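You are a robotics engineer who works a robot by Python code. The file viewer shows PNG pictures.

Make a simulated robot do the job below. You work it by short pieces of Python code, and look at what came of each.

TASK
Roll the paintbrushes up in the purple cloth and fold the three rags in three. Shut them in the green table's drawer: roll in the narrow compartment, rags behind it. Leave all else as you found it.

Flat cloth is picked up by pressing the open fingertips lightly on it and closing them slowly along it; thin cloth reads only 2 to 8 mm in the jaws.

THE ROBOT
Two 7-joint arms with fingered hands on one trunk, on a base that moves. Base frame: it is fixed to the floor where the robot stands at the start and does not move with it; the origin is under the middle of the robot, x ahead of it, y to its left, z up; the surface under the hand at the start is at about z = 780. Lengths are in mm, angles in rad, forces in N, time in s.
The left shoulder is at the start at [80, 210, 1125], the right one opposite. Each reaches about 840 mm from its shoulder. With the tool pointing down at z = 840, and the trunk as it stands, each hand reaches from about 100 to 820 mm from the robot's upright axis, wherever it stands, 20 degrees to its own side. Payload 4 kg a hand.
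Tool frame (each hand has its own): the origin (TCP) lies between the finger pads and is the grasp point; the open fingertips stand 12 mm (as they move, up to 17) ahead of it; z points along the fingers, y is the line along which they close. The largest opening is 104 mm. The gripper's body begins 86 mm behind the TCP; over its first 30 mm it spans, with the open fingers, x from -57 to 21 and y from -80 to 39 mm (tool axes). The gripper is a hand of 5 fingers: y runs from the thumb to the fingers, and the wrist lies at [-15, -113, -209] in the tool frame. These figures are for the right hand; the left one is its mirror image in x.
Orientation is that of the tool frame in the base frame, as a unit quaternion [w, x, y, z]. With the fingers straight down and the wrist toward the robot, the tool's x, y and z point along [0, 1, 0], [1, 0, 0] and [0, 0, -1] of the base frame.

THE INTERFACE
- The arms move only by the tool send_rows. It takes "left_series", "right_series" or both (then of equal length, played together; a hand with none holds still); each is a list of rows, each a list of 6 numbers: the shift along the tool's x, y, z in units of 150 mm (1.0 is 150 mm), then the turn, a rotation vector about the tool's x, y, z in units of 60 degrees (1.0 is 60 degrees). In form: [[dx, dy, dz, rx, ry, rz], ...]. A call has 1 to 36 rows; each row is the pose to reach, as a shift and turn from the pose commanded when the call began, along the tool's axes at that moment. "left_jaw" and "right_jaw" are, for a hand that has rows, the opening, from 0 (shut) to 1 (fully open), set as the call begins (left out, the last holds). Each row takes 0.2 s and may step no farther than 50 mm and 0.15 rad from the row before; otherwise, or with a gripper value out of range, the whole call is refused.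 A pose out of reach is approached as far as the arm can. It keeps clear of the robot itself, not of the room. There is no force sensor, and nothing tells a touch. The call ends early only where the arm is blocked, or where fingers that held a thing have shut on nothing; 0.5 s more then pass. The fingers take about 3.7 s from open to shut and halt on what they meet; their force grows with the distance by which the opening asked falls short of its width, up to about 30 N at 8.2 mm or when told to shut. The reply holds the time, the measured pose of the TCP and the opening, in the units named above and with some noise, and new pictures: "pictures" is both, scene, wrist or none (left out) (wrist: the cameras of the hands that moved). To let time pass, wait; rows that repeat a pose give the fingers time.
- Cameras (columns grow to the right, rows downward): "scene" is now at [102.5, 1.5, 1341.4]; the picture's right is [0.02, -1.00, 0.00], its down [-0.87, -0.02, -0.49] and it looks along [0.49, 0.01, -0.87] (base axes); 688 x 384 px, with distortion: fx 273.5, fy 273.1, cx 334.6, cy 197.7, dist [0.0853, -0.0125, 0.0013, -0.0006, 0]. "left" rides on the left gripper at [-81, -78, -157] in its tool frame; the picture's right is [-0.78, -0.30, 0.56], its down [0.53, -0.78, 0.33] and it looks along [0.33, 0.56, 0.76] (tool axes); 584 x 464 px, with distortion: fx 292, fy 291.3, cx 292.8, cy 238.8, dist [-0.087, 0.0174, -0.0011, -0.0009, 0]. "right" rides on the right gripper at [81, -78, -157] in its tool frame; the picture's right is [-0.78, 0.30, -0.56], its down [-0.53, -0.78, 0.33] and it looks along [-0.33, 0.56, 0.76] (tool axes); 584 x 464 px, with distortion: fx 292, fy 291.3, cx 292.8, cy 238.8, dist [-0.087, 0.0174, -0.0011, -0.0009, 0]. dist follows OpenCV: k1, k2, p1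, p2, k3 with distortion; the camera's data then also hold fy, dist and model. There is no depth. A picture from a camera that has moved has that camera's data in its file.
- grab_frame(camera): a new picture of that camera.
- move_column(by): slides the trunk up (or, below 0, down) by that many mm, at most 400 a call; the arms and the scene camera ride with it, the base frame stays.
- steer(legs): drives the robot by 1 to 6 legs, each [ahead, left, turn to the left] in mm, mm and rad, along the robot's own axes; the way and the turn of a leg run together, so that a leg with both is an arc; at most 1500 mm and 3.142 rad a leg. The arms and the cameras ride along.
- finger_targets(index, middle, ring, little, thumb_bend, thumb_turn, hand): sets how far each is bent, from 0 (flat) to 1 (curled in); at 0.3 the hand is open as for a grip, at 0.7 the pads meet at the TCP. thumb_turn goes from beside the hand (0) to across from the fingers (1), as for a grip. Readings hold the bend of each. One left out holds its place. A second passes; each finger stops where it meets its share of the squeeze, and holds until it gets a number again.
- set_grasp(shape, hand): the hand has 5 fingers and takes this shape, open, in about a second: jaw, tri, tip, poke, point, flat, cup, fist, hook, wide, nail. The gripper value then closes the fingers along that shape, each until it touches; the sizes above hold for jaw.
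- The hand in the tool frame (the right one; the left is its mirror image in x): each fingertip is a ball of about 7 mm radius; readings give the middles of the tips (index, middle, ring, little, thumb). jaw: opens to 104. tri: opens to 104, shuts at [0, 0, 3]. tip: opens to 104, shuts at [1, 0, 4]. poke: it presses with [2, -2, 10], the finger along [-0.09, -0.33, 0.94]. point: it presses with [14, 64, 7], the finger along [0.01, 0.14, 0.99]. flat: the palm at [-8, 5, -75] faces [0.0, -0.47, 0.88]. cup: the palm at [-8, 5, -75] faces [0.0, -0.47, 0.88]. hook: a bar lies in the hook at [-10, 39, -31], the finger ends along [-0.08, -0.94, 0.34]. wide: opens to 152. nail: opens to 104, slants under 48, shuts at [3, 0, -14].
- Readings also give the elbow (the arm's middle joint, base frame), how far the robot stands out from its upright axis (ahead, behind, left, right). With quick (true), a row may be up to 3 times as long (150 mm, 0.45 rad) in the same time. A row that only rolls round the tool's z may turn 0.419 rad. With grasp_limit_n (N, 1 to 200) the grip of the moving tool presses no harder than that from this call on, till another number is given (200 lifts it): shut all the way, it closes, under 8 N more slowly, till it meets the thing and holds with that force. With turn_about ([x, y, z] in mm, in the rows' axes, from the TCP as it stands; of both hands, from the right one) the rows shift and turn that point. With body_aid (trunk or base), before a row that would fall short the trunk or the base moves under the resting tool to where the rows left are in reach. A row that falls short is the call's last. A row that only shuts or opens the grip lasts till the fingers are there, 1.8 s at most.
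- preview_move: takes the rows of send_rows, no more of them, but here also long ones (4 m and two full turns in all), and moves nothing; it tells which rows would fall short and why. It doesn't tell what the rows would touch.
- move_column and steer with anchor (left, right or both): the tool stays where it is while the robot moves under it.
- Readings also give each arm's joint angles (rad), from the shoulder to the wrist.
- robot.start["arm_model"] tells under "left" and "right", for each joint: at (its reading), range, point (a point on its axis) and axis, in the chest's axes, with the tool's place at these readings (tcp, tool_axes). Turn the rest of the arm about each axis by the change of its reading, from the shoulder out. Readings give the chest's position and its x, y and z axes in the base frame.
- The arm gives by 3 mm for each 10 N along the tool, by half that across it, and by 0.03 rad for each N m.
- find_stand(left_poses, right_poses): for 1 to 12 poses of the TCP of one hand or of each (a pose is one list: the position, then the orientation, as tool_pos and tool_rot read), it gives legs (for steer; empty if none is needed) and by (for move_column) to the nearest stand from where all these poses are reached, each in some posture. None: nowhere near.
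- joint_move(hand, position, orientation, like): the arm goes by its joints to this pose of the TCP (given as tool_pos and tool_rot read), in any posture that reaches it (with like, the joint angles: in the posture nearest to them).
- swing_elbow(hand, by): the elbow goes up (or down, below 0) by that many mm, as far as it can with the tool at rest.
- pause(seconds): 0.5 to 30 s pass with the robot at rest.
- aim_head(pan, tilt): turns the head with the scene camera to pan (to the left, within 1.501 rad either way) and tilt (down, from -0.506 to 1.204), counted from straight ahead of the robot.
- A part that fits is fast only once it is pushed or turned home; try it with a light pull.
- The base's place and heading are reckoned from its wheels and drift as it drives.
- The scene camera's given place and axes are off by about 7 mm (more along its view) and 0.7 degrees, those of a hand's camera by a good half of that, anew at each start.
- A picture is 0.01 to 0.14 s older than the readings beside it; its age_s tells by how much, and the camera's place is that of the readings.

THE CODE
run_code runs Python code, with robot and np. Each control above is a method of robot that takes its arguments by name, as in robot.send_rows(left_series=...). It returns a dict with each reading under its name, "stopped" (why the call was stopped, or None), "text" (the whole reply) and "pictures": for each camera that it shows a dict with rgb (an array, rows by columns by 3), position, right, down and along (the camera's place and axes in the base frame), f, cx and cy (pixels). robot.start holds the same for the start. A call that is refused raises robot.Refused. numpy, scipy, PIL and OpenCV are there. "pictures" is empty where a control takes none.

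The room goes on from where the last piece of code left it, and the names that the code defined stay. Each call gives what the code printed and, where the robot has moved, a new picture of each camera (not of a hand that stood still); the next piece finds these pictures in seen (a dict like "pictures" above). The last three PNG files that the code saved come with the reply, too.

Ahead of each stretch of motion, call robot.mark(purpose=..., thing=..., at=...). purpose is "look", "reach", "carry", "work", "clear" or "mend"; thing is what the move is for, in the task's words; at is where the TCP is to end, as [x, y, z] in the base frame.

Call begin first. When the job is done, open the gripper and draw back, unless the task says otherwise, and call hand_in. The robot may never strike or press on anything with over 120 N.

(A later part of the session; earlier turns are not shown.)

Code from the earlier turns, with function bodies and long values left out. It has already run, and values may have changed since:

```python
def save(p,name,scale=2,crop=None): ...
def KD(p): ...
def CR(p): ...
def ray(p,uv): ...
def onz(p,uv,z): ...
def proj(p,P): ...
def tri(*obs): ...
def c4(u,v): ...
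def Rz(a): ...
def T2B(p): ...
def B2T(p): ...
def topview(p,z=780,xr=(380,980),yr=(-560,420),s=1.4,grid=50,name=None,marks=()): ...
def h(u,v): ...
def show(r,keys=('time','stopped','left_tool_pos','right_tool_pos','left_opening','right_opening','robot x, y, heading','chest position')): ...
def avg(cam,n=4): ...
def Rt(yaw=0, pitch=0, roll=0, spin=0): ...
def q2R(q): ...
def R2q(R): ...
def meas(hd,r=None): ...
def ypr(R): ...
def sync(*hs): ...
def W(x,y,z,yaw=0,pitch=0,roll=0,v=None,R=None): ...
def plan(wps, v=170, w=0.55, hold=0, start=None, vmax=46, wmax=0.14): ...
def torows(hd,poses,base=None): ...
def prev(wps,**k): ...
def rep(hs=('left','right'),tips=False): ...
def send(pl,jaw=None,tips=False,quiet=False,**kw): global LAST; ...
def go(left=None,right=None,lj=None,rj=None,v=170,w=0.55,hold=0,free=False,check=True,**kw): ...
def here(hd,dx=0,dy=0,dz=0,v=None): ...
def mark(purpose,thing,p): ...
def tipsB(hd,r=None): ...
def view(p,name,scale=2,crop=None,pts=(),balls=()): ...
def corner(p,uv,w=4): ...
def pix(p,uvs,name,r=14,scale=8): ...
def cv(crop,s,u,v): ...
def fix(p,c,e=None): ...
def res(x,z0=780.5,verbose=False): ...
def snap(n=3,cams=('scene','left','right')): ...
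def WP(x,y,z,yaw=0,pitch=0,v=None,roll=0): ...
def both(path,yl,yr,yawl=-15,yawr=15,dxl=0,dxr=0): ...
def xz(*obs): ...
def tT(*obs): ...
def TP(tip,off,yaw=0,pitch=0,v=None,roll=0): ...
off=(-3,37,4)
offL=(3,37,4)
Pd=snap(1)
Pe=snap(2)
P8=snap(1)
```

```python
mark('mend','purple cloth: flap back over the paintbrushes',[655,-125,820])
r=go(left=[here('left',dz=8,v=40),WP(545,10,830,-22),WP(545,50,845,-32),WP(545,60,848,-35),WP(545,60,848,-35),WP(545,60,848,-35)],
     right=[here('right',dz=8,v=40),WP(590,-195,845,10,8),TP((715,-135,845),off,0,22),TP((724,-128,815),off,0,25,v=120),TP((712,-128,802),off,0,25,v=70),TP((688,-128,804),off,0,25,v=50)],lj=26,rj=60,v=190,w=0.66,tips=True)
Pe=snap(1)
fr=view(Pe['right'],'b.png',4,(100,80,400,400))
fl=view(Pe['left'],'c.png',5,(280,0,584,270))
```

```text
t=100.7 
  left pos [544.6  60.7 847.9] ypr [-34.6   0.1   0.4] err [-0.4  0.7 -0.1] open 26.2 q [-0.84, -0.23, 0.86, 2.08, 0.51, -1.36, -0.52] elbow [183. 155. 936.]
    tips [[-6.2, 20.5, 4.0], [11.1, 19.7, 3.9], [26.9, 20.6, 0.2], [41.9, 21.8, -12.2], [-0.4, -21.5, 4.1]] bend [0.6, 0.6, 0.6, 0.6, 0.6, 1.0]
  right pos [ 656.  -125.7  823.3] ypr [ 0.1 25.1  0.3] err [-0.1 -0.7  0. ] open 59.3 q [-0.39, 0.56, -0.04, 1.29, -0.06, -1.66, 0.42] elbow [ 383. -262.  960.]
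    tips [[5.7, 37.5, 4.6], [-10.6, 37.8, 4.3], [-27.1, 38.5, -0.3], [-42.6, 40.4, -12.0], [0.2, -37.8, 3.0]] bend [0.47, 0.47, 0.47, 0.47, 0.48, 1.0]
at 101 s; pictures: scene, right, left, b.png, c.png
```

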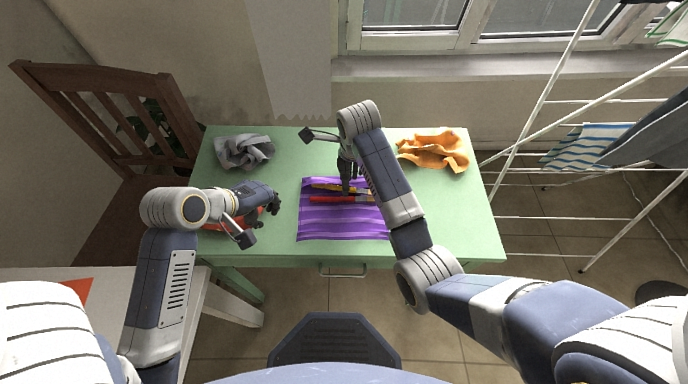

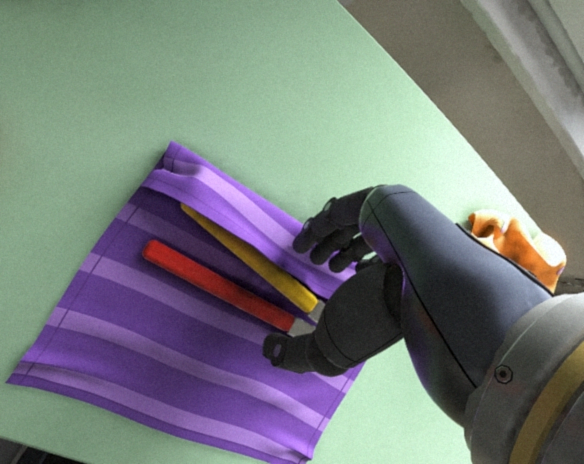

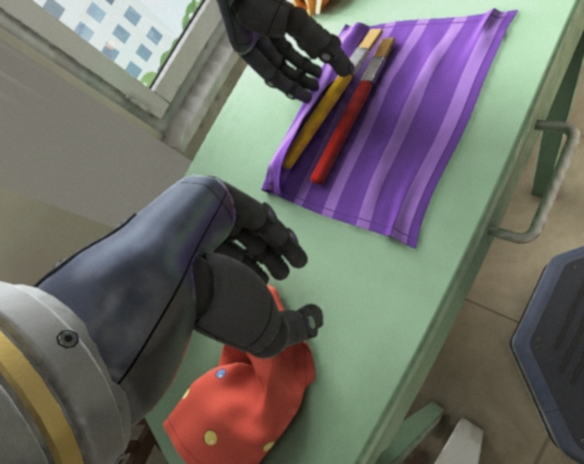

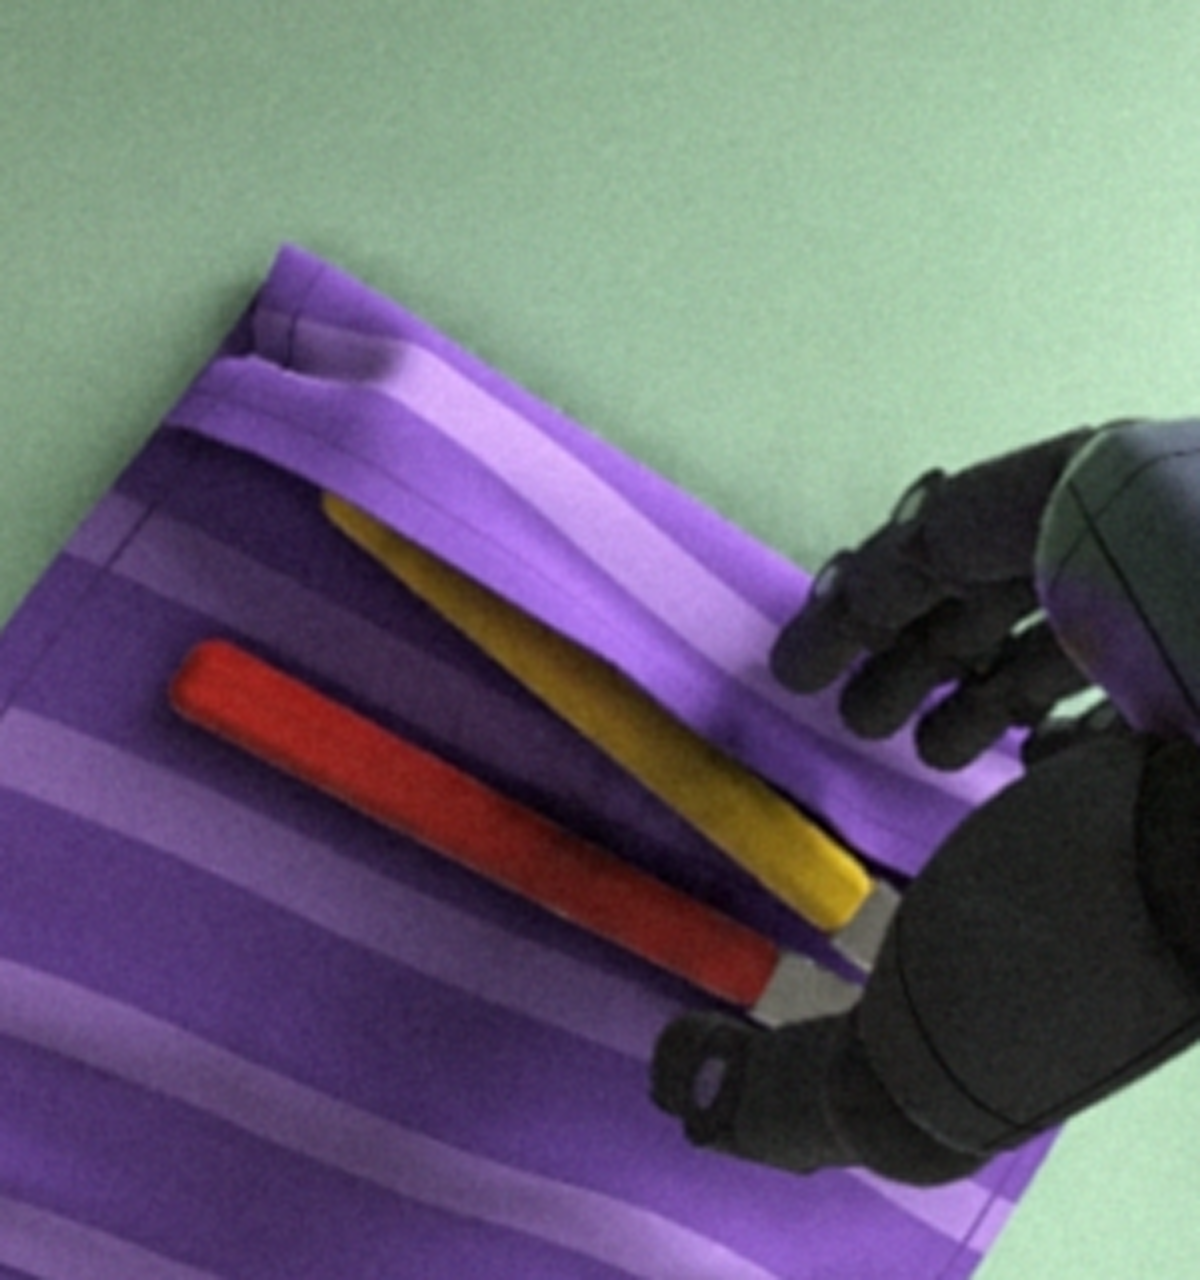

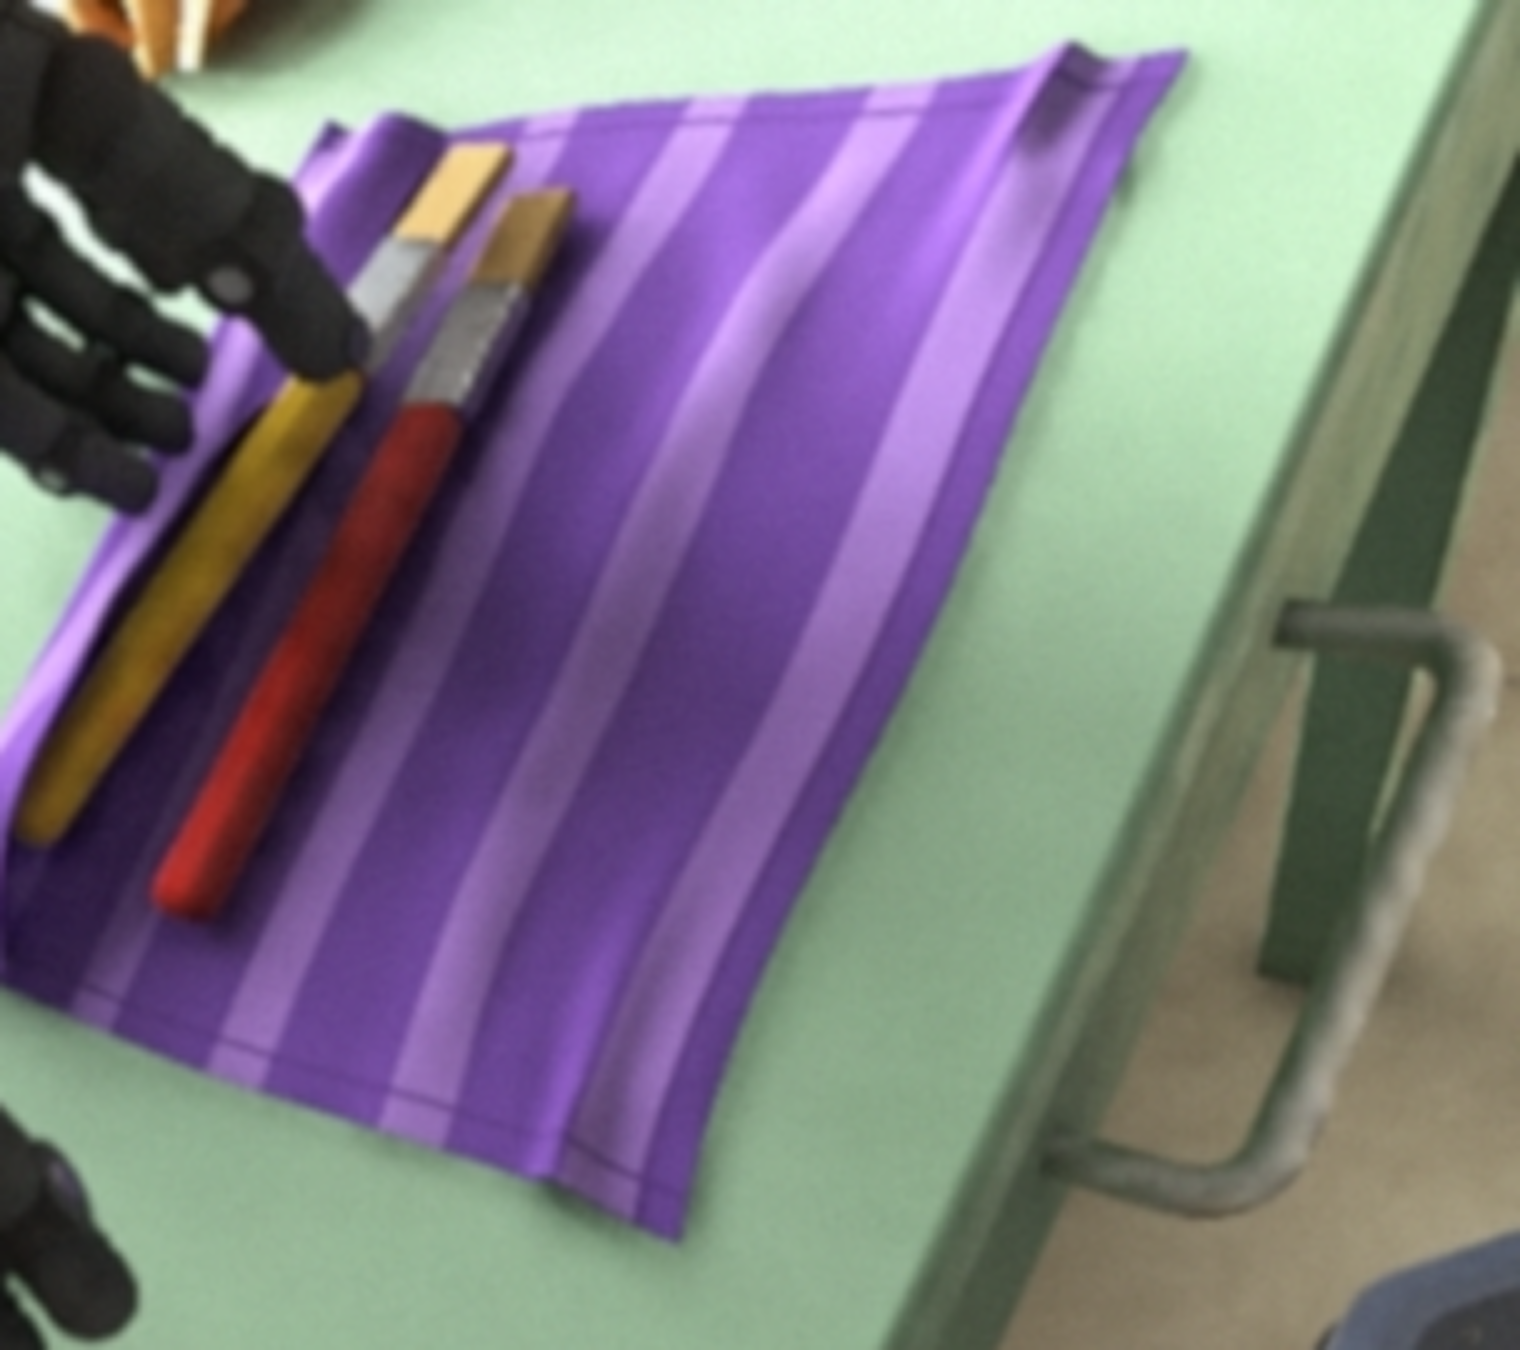

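```python
s_,r_,l_=Pe['scene'],Pe['right'],Pe['left']
print('red end',tT((r_,fr(185,680)),(l_,fl(183,905))))
print('red ferrule',tT((r_,fr(768,975)),(l_,fl(435,405))))
print('yel end',tT((r_,fr(332,500)),(l_,fl(42,838))))
print('yel ferrule',tT((r_,fr(858,900)),(l_,fl(325,372))))
print('flap L corner',B2T(onz(r_,fr(165,422),792)),'far L',B2T(onz(r_,fr(287,243),792)))
_=topview(r_,z=792,xr=(500,740),yr=(-280,40),s=3.5,grid=20,name='a.png')
_=topview(l_,z=792,xr=(500,740),yr=(-280,40),s=3.5,grid=20,name='b.png')
```

```text
red end (array([628.4, -32.3, 786.2]), [1.0, 1.0])
red ferrule (array([ 633.5, -155.9,  784.7]), [0.4, 0.4])
yel end (array([666.8, -35.7, 793.7]), [1.1, 1.1])
yel ferrule (array([ 656. , -156.5,  796.8]), [2.3, 2.3])
flap L corner [662.4  -8.3 792. ] far L [698.6  -7.1 792. ]
at 101 s; pictures: a.png, b.png
```

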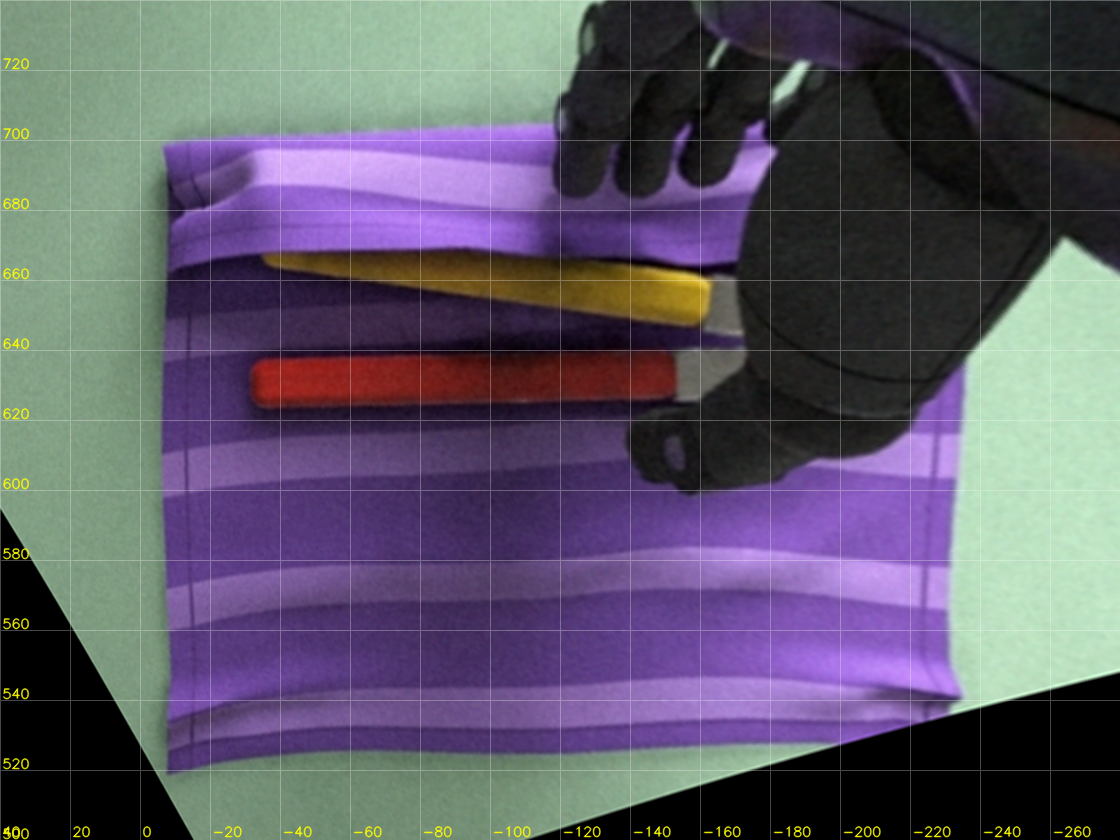

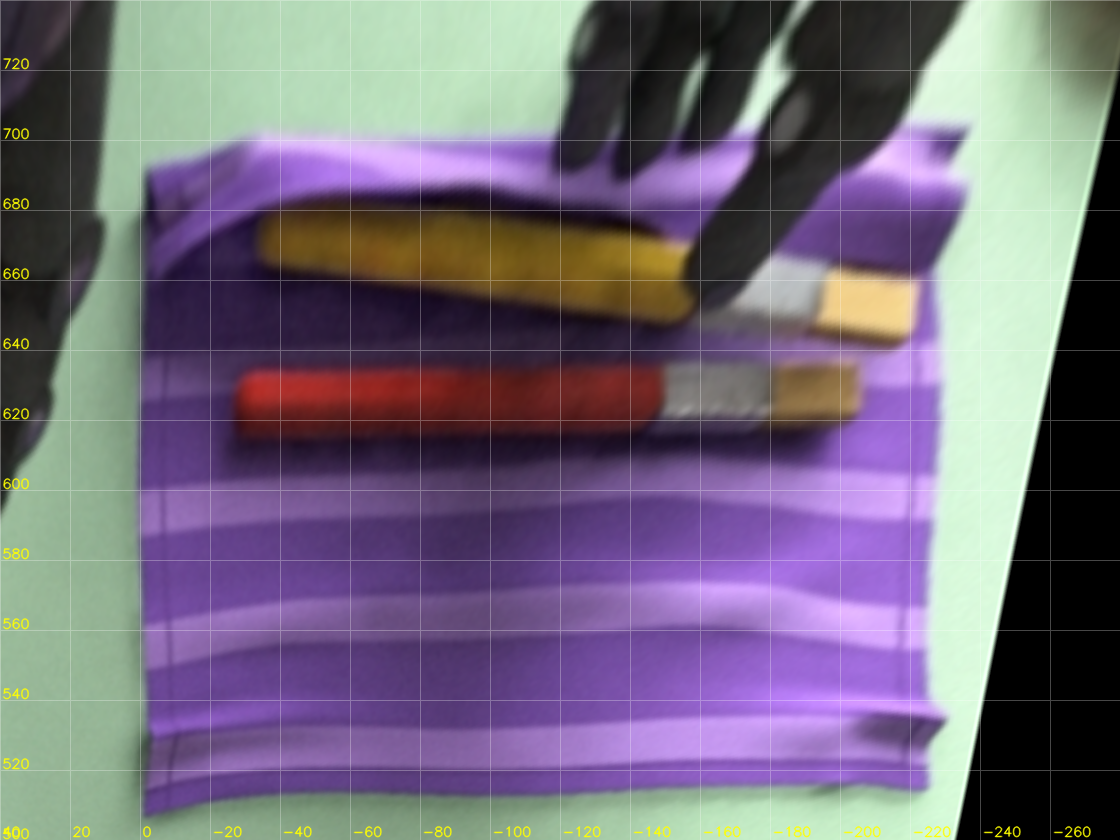

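```python
sync('right')
off=(-3,37.5,4.3)
r=go(right=[TP((694,-105,810),off,0,22),TP((694,-82,803),off,0,20),TP((682,-80,802),off,0,18,v=35),TP((661,-80,803),off,0,15,v=30)],v=70,tips=True)
Pe=snap(1)
fr=view(Pe['right'],'b.png',4,(140,100,440,420))
fl=view(Pe['left'],'c.png',5,(230,0,534,270))
```

```text
t=103.0 
  right pos [625.8 -76.4 816.9] ypr [-0.1 14.8 -0.4] err [-0.1  0.6  0. ] open 59.3 q [-0.53, 0.44, -0.12, 1.43, -0.18, -1.55, 0.62] elbow [ 345. -263.  944.]
    tips [[5.7, 37.5, 4.6], [-10.6, 37.8, 4.3], [-27.1, 38.5, -0.3], [-42.6, 40.4, -12.0], [0.2, -37.8, 3.0]] bend [0.47, 0.47, 0.47, 0.47, 0.48, 1.0]
at 103 s; pictures: scene, right, b.png, c.png
```

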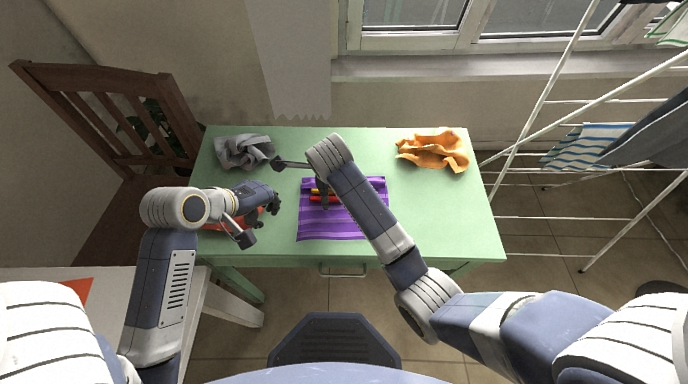

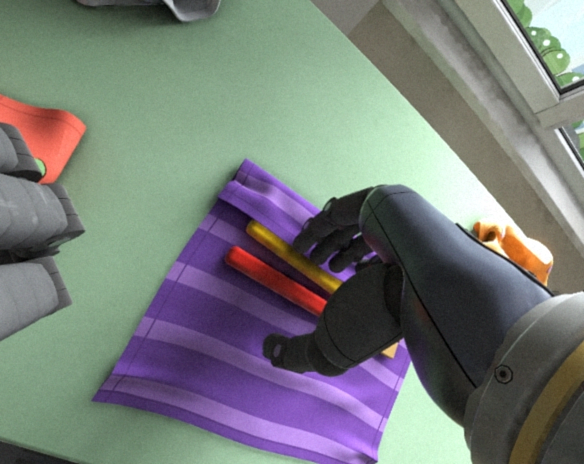

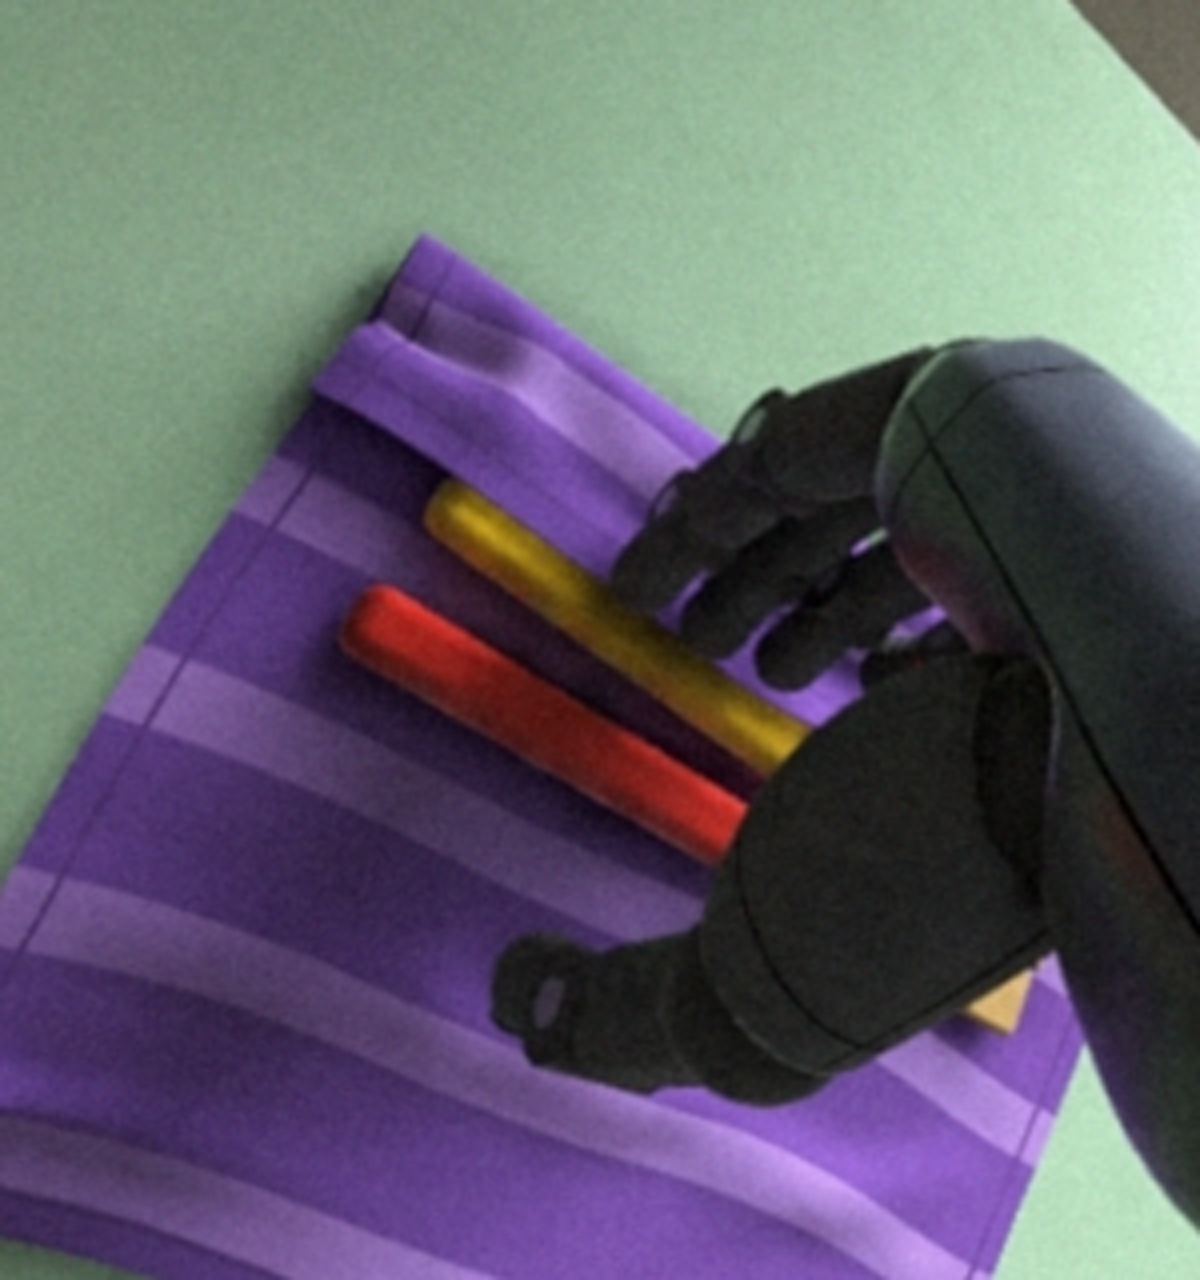

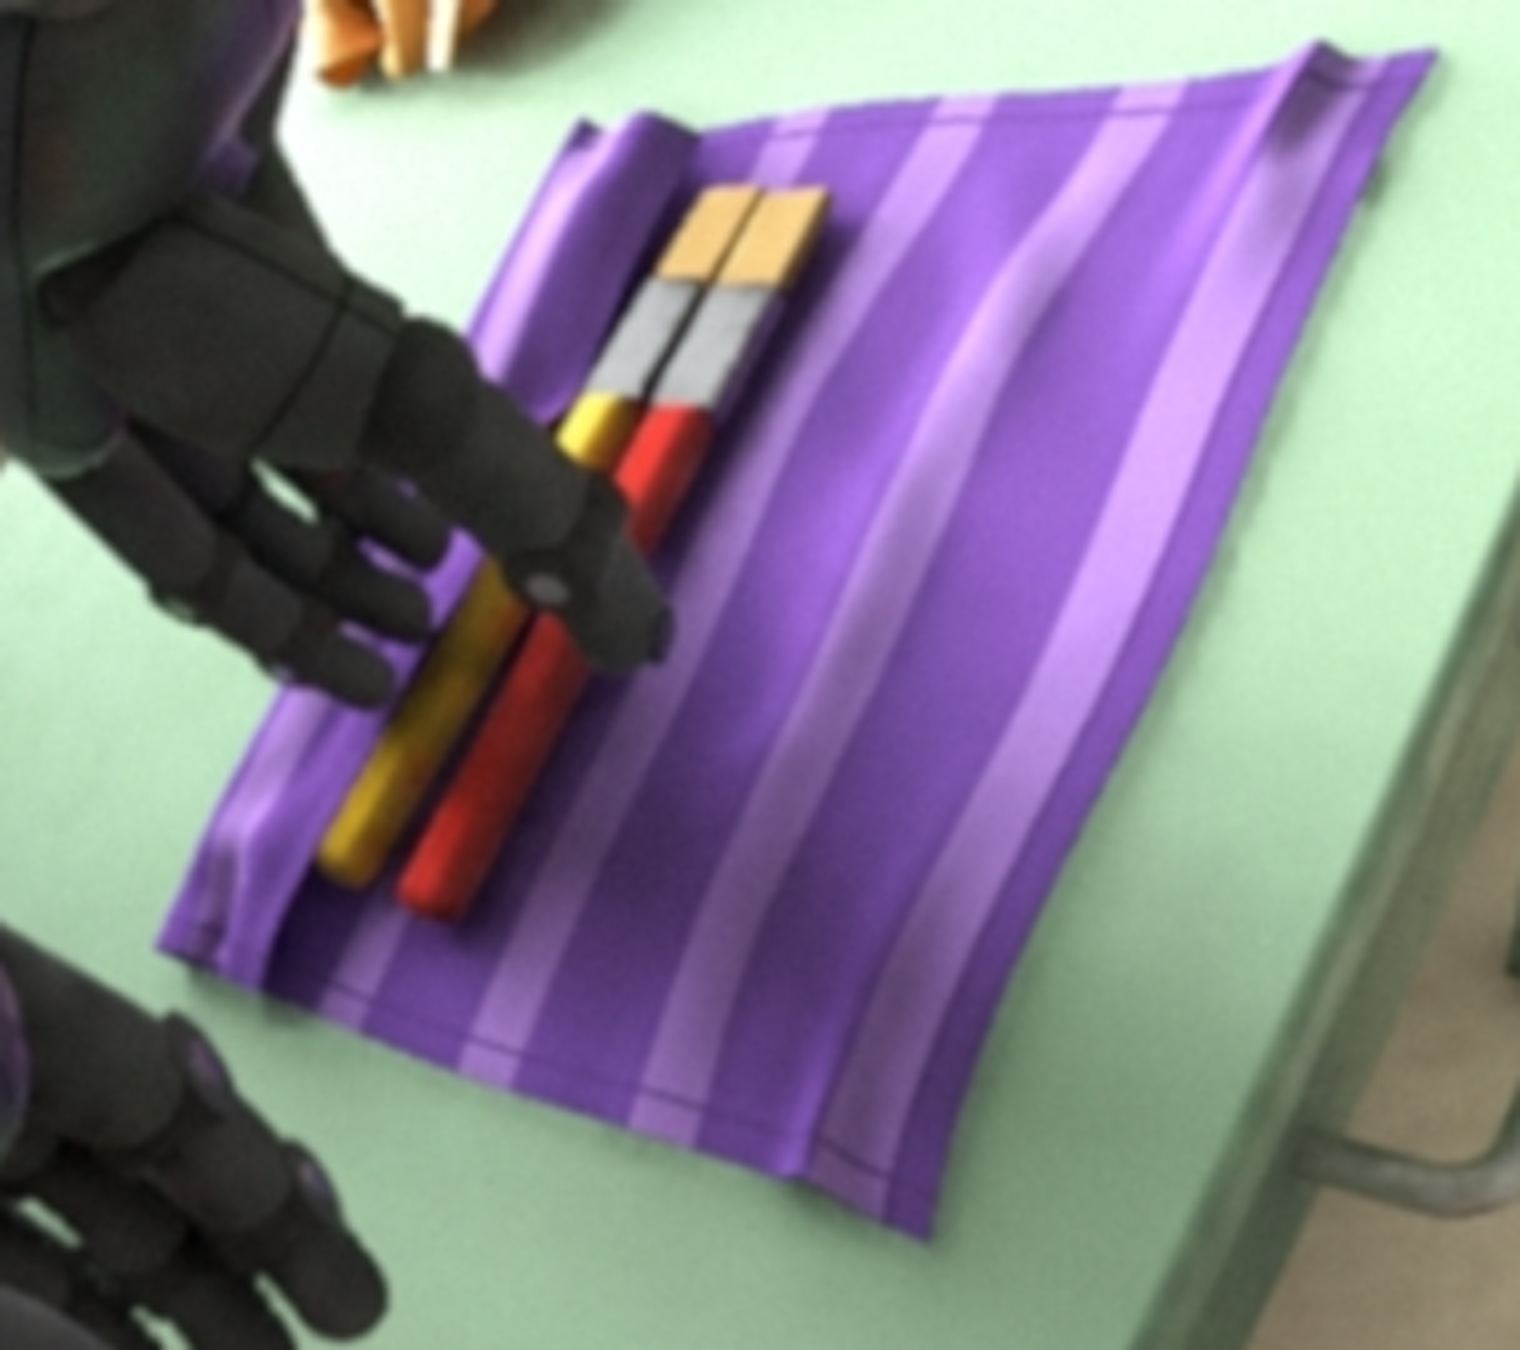

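```python
th=(0.3,-37.8,3)
mark('work','paintbrushes into the fold of the cloth',[680,-125,806])
r=go(right=[WP(632,-95,828,0,0),TP((609,-124,806),th,0,-18),TP((611,-125,790.5),th,0,-20,v=40),TP((636,-125,790.5),th,0,-20,v=30)],v=80,tips=True)
Pe=snap(1)
fl=view(Pe['left'],'c.png',5,(230,0,534,270))
_=topview(Pe['left'],z=784,xr=(500,740),yr=(-280,40),s=3.5,grid=20,name='b.png')
```

```text
t=105.9 
  right pos [ 670.9 -125.4  806.5] ypr [ -0.  -20.2  -0.2] err [ 0.4 -0.1  0.3] open 59.3 q [-0.47, 0.07, -0.17, 1.57, -0.7, -0.88, 0.88] elbow [ 253. -319.  924.]
    tips [[5.7, 37.5, 4.6], [-10.6, 37.8, 4.3], [-27.1, 38.5, -0.3], [-42.6, 40.4, -12.0], [0.2, -37.8, 3.0]] bend [0.47, 0.47, 0.47, 0.47, 0.48, 1.0]
at 106 s; pictures: scene, right, c.png, b.png
```

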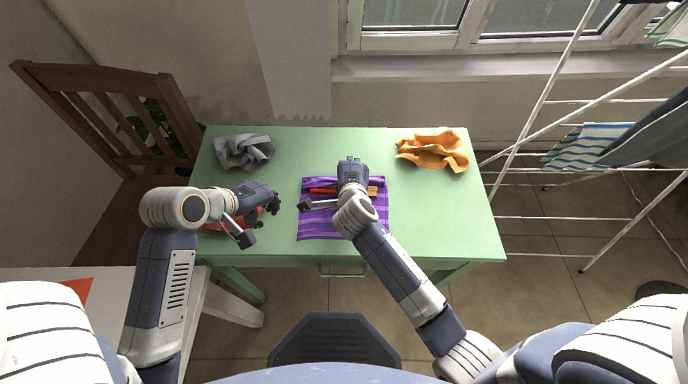

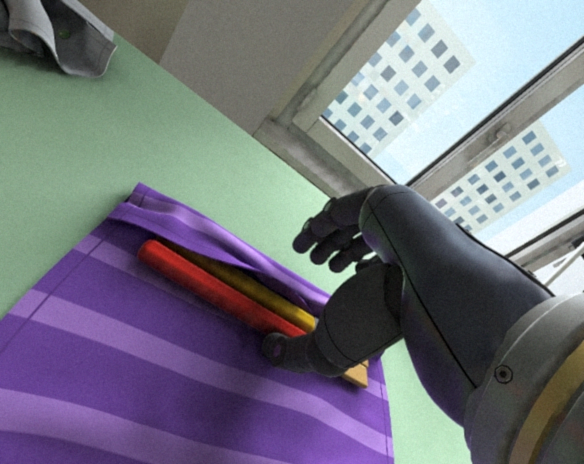

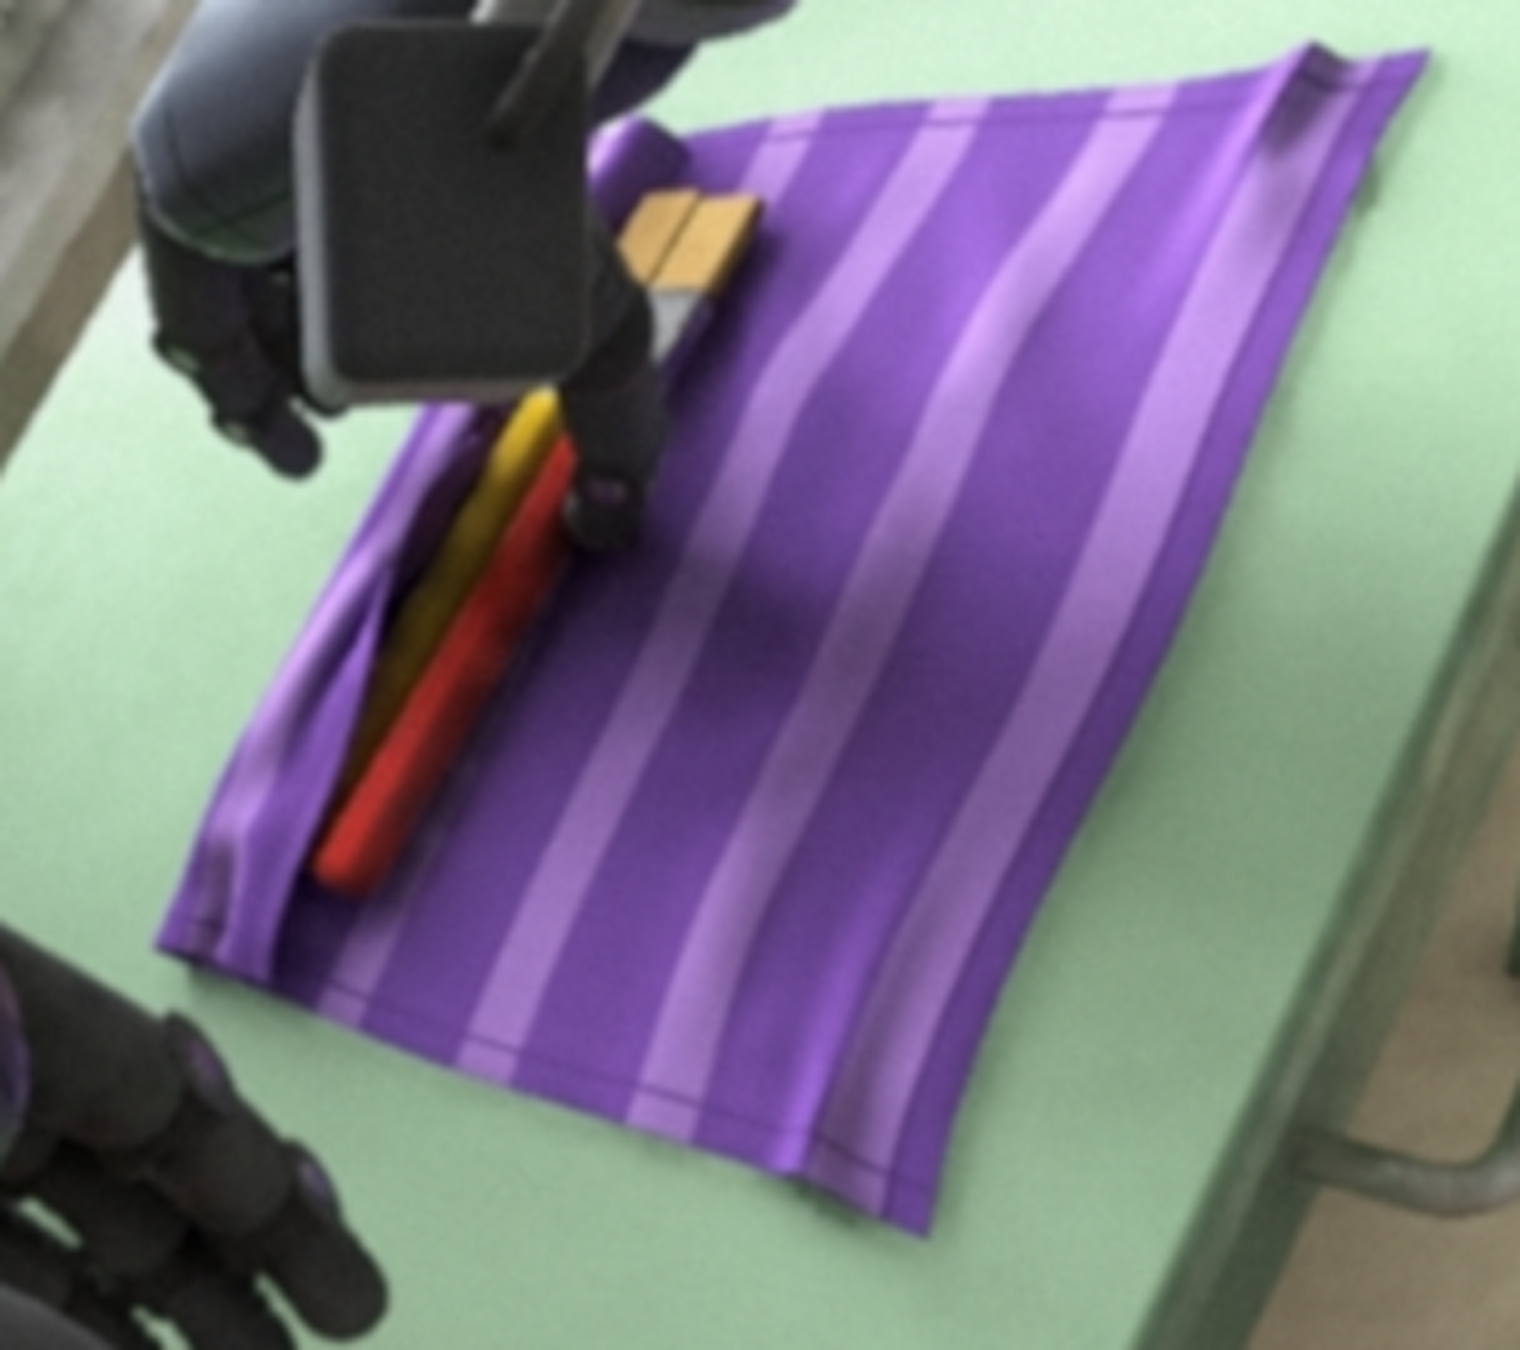

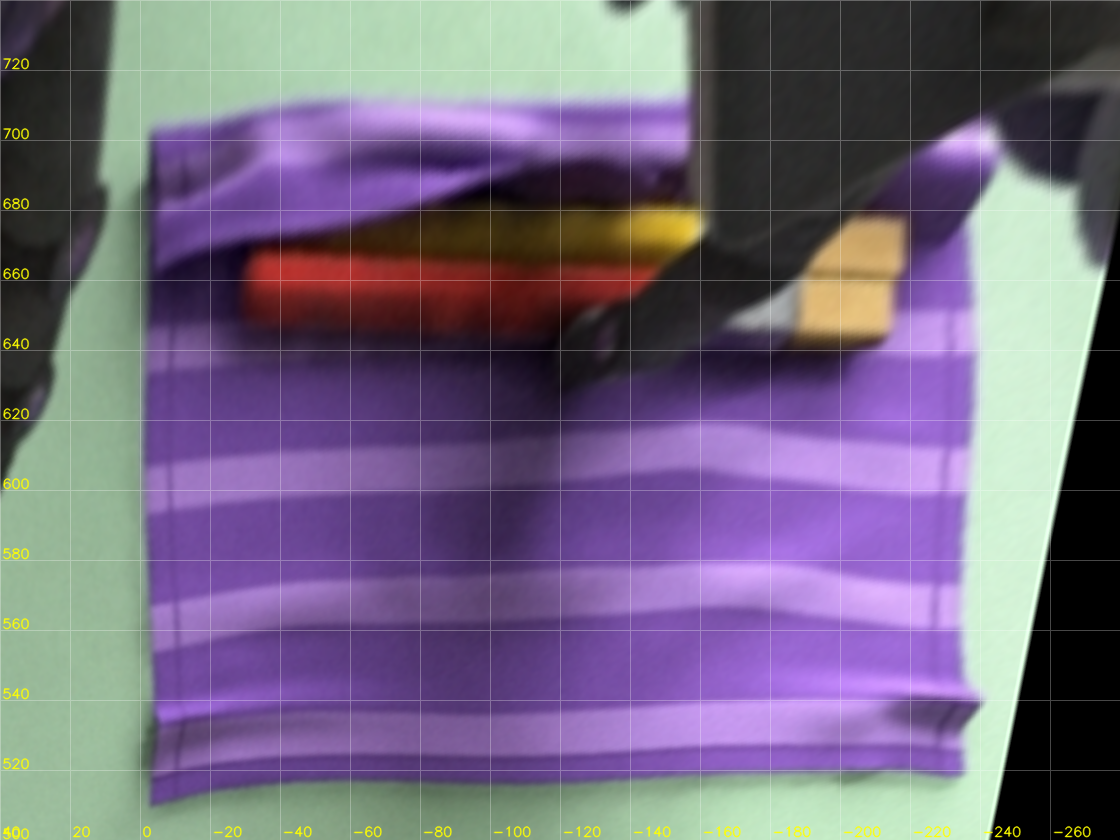

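```python
mark('reach','right corner of the cloth flap',[684,-228,822])
r=go(right=[WP(668,-135,822,0,-17,v=70),WP(672,-175,840,3,-8)],v=110,quiet=True)
r=robot.set_grasp(shape='tip',hand='right'); LAST=r; rep(['right'],True)
r=go(right=[WP(680,-215,836,5,-2),WP(684,-228,824,5,0)],rj=30,v=40,hold=6,tips=True,free=True)
Pe=snap(1)
fr=view(Pe['right'],'b.png',4,(140,180,440,460))
fl=view(Pe['left'],'c.png',6,(230,0,450,220))
```

```text
t=108.2 
  right pos [ 671.5 -174.7  840. ] ypr [ 3.3 -8.  -0.7] err [-0.5  0.3  0. ] open 94.6 q [-0.34, 0.14, -0.07, 1.73, -0.28, -1.13, 0.38] elbow [ 273. -309.  925.]
    tips [[0.9, 55.0, 3.7], [-9.3, -3.6, -41.9], [-25.3, -7.4, -53.0], [-37.4, -8.2, -58.1], [-0.7, -58.9, 2.0]] bend [0.32, 0.9, 0.94, 0.94, 0.34, 0.98]
t=111.4 
  right pos [ 683.4 -227.7  824.7] ypr [ 5.2  0.  -0.2] err [-0.6  0.3  0.7] open 27.7 q [-0.21, 0.22, 0.02, 1.65, -0.07, -1.23, 0.1] elbow [ 294. -306.  927.]
    tips [[0.4, 21.9, 4.2], [-8.7, -3.6, -47.2], [-25.3, -7.7, -54.5], [-36.3, -8.2, -62.7], [0.1, -23.3, 3.2]] bend [0.58, 0.93, 0.95, 0.96, 0.59, 1.0]
at 111 s; pictures: scene, right, b.png, c.png
```

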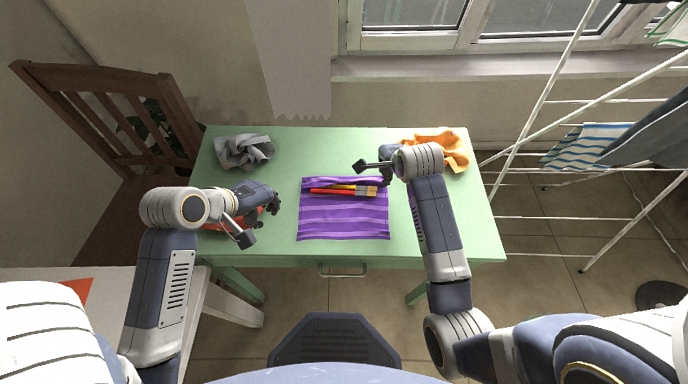

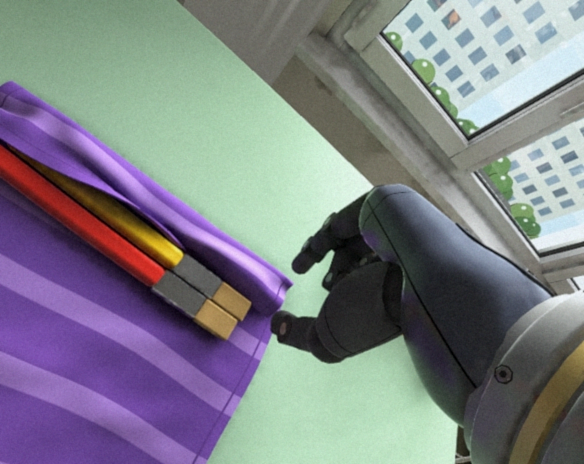

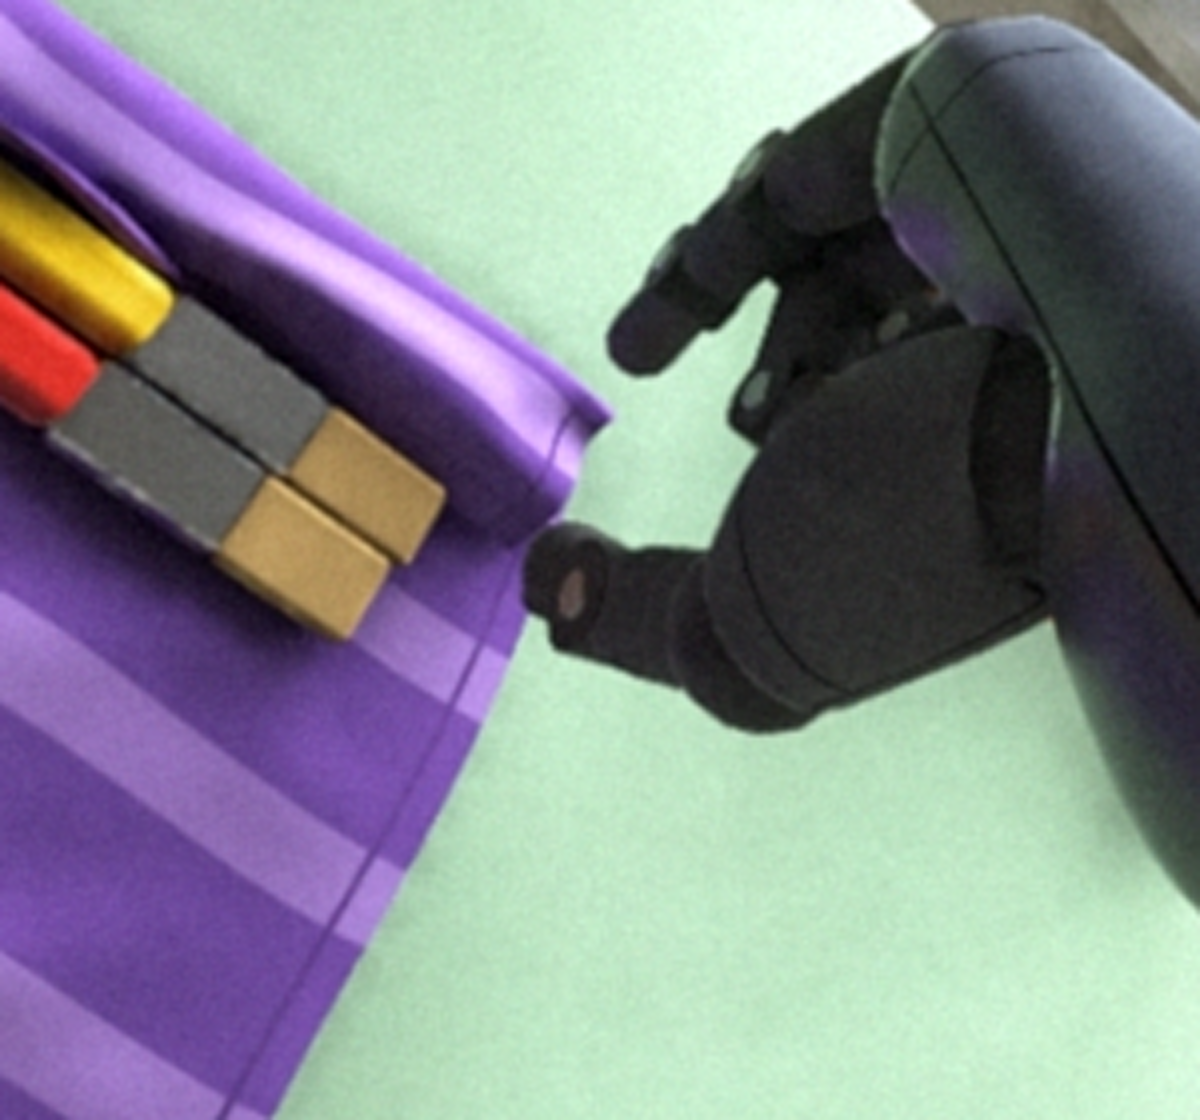

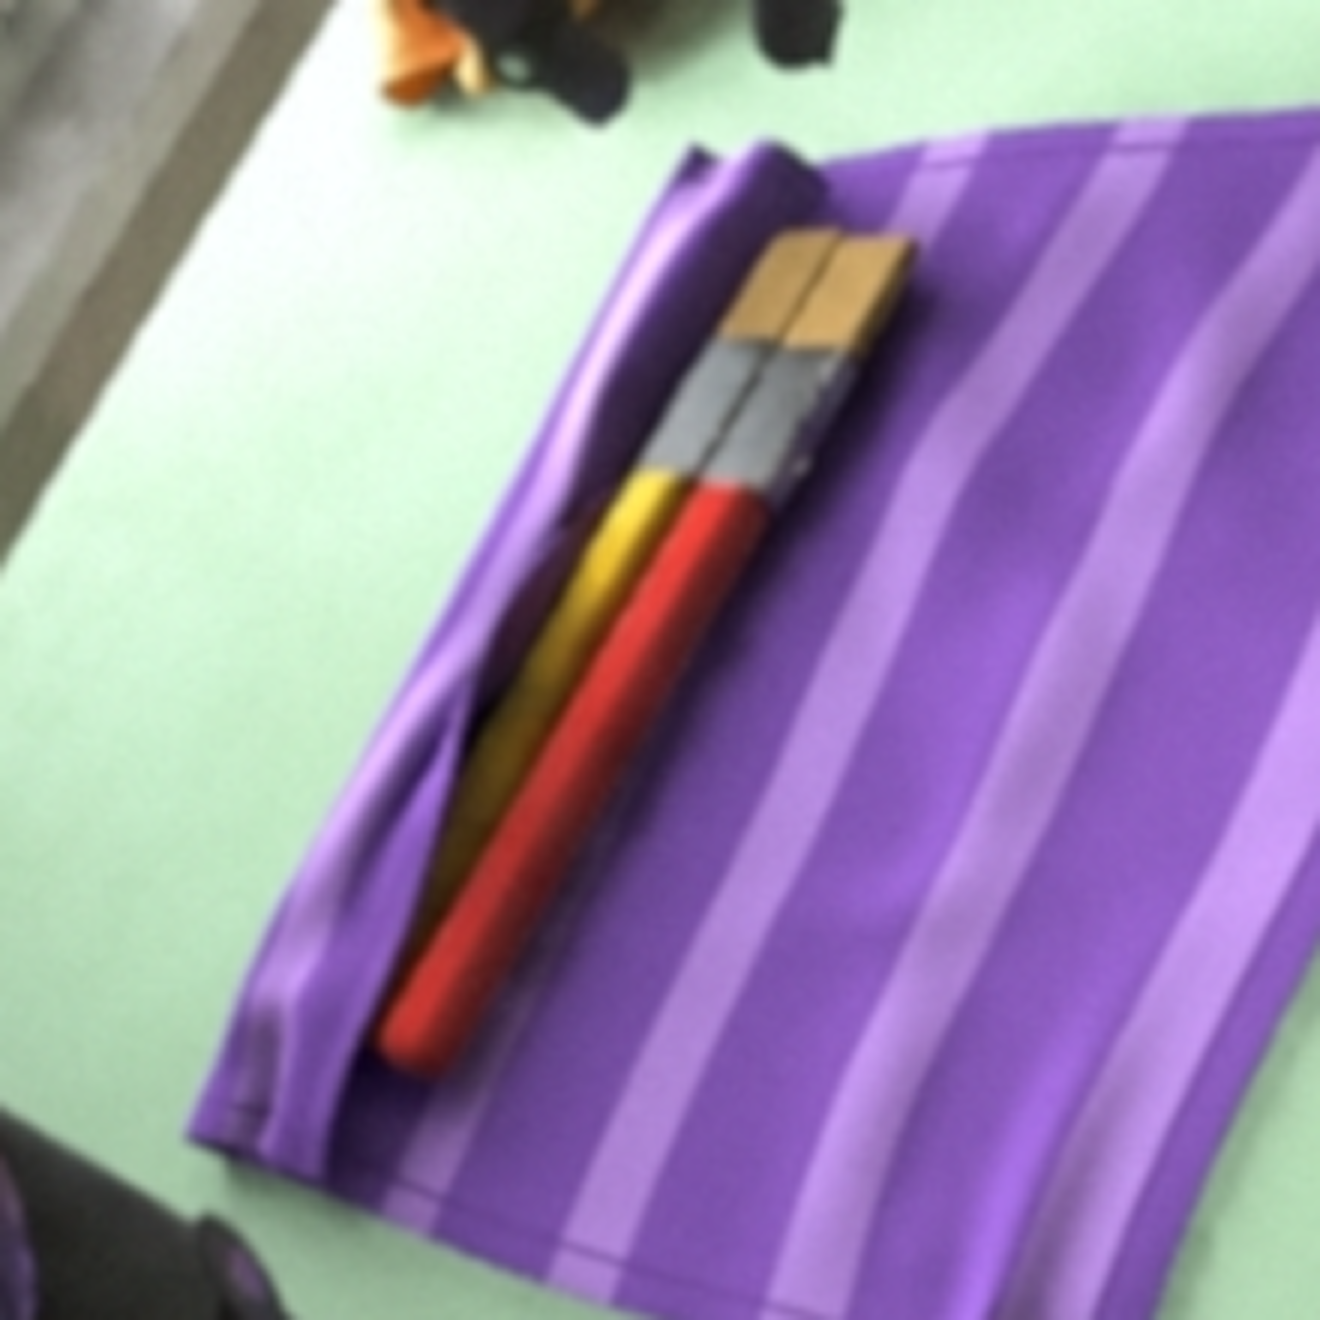

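```python
s_,r_,l_=Pe['scene'],Pe['right'],Pe['left']
print('corner',tT((r_,fr(510,547)),(l_,fl(830,190))))
print('mountain',tT((r_,fr(574,487)),(l_,fl(770,143))))
print('U crease',tT((r_,fr(612,417)),(l_,fl(695,148))))
print('red bristle corner',tT((r_,fr(345,630)),(l_,fl(913,240))))
print('yel bristle corner',tT((r_,fr(444,490)),(l_,fl(778,232))))
print('L idx tip seen by left',proj(l_,tipsB('right')[0]),fl(592,88),proj(l_,tipsB('right')[4]),fl(795,35))
```

```text
corner (array([ 677.4, -238.3,  776.1]), [0.2, 0.2])
mountain (array([ 690.8, -241.8,  785.4]), [0.8, 0.8])
U crease (array([ 708.4, -241.9,  787.2]), [0.2, 0.2])
red bristle corner (array([ 644.8, -214.7,  782.5]), [0.3, 0.3])
yel bristle corner (array([ 675.5, -217.6,  785. ]), [0.1, 0.1])
L idx tip seen by left [329.1  11. ] (328.25, 14.25) [362.5   0.5] (362.08333333333337, 5.416666666666667)
at 111 s; pictures: none, as the robot has not moved
```

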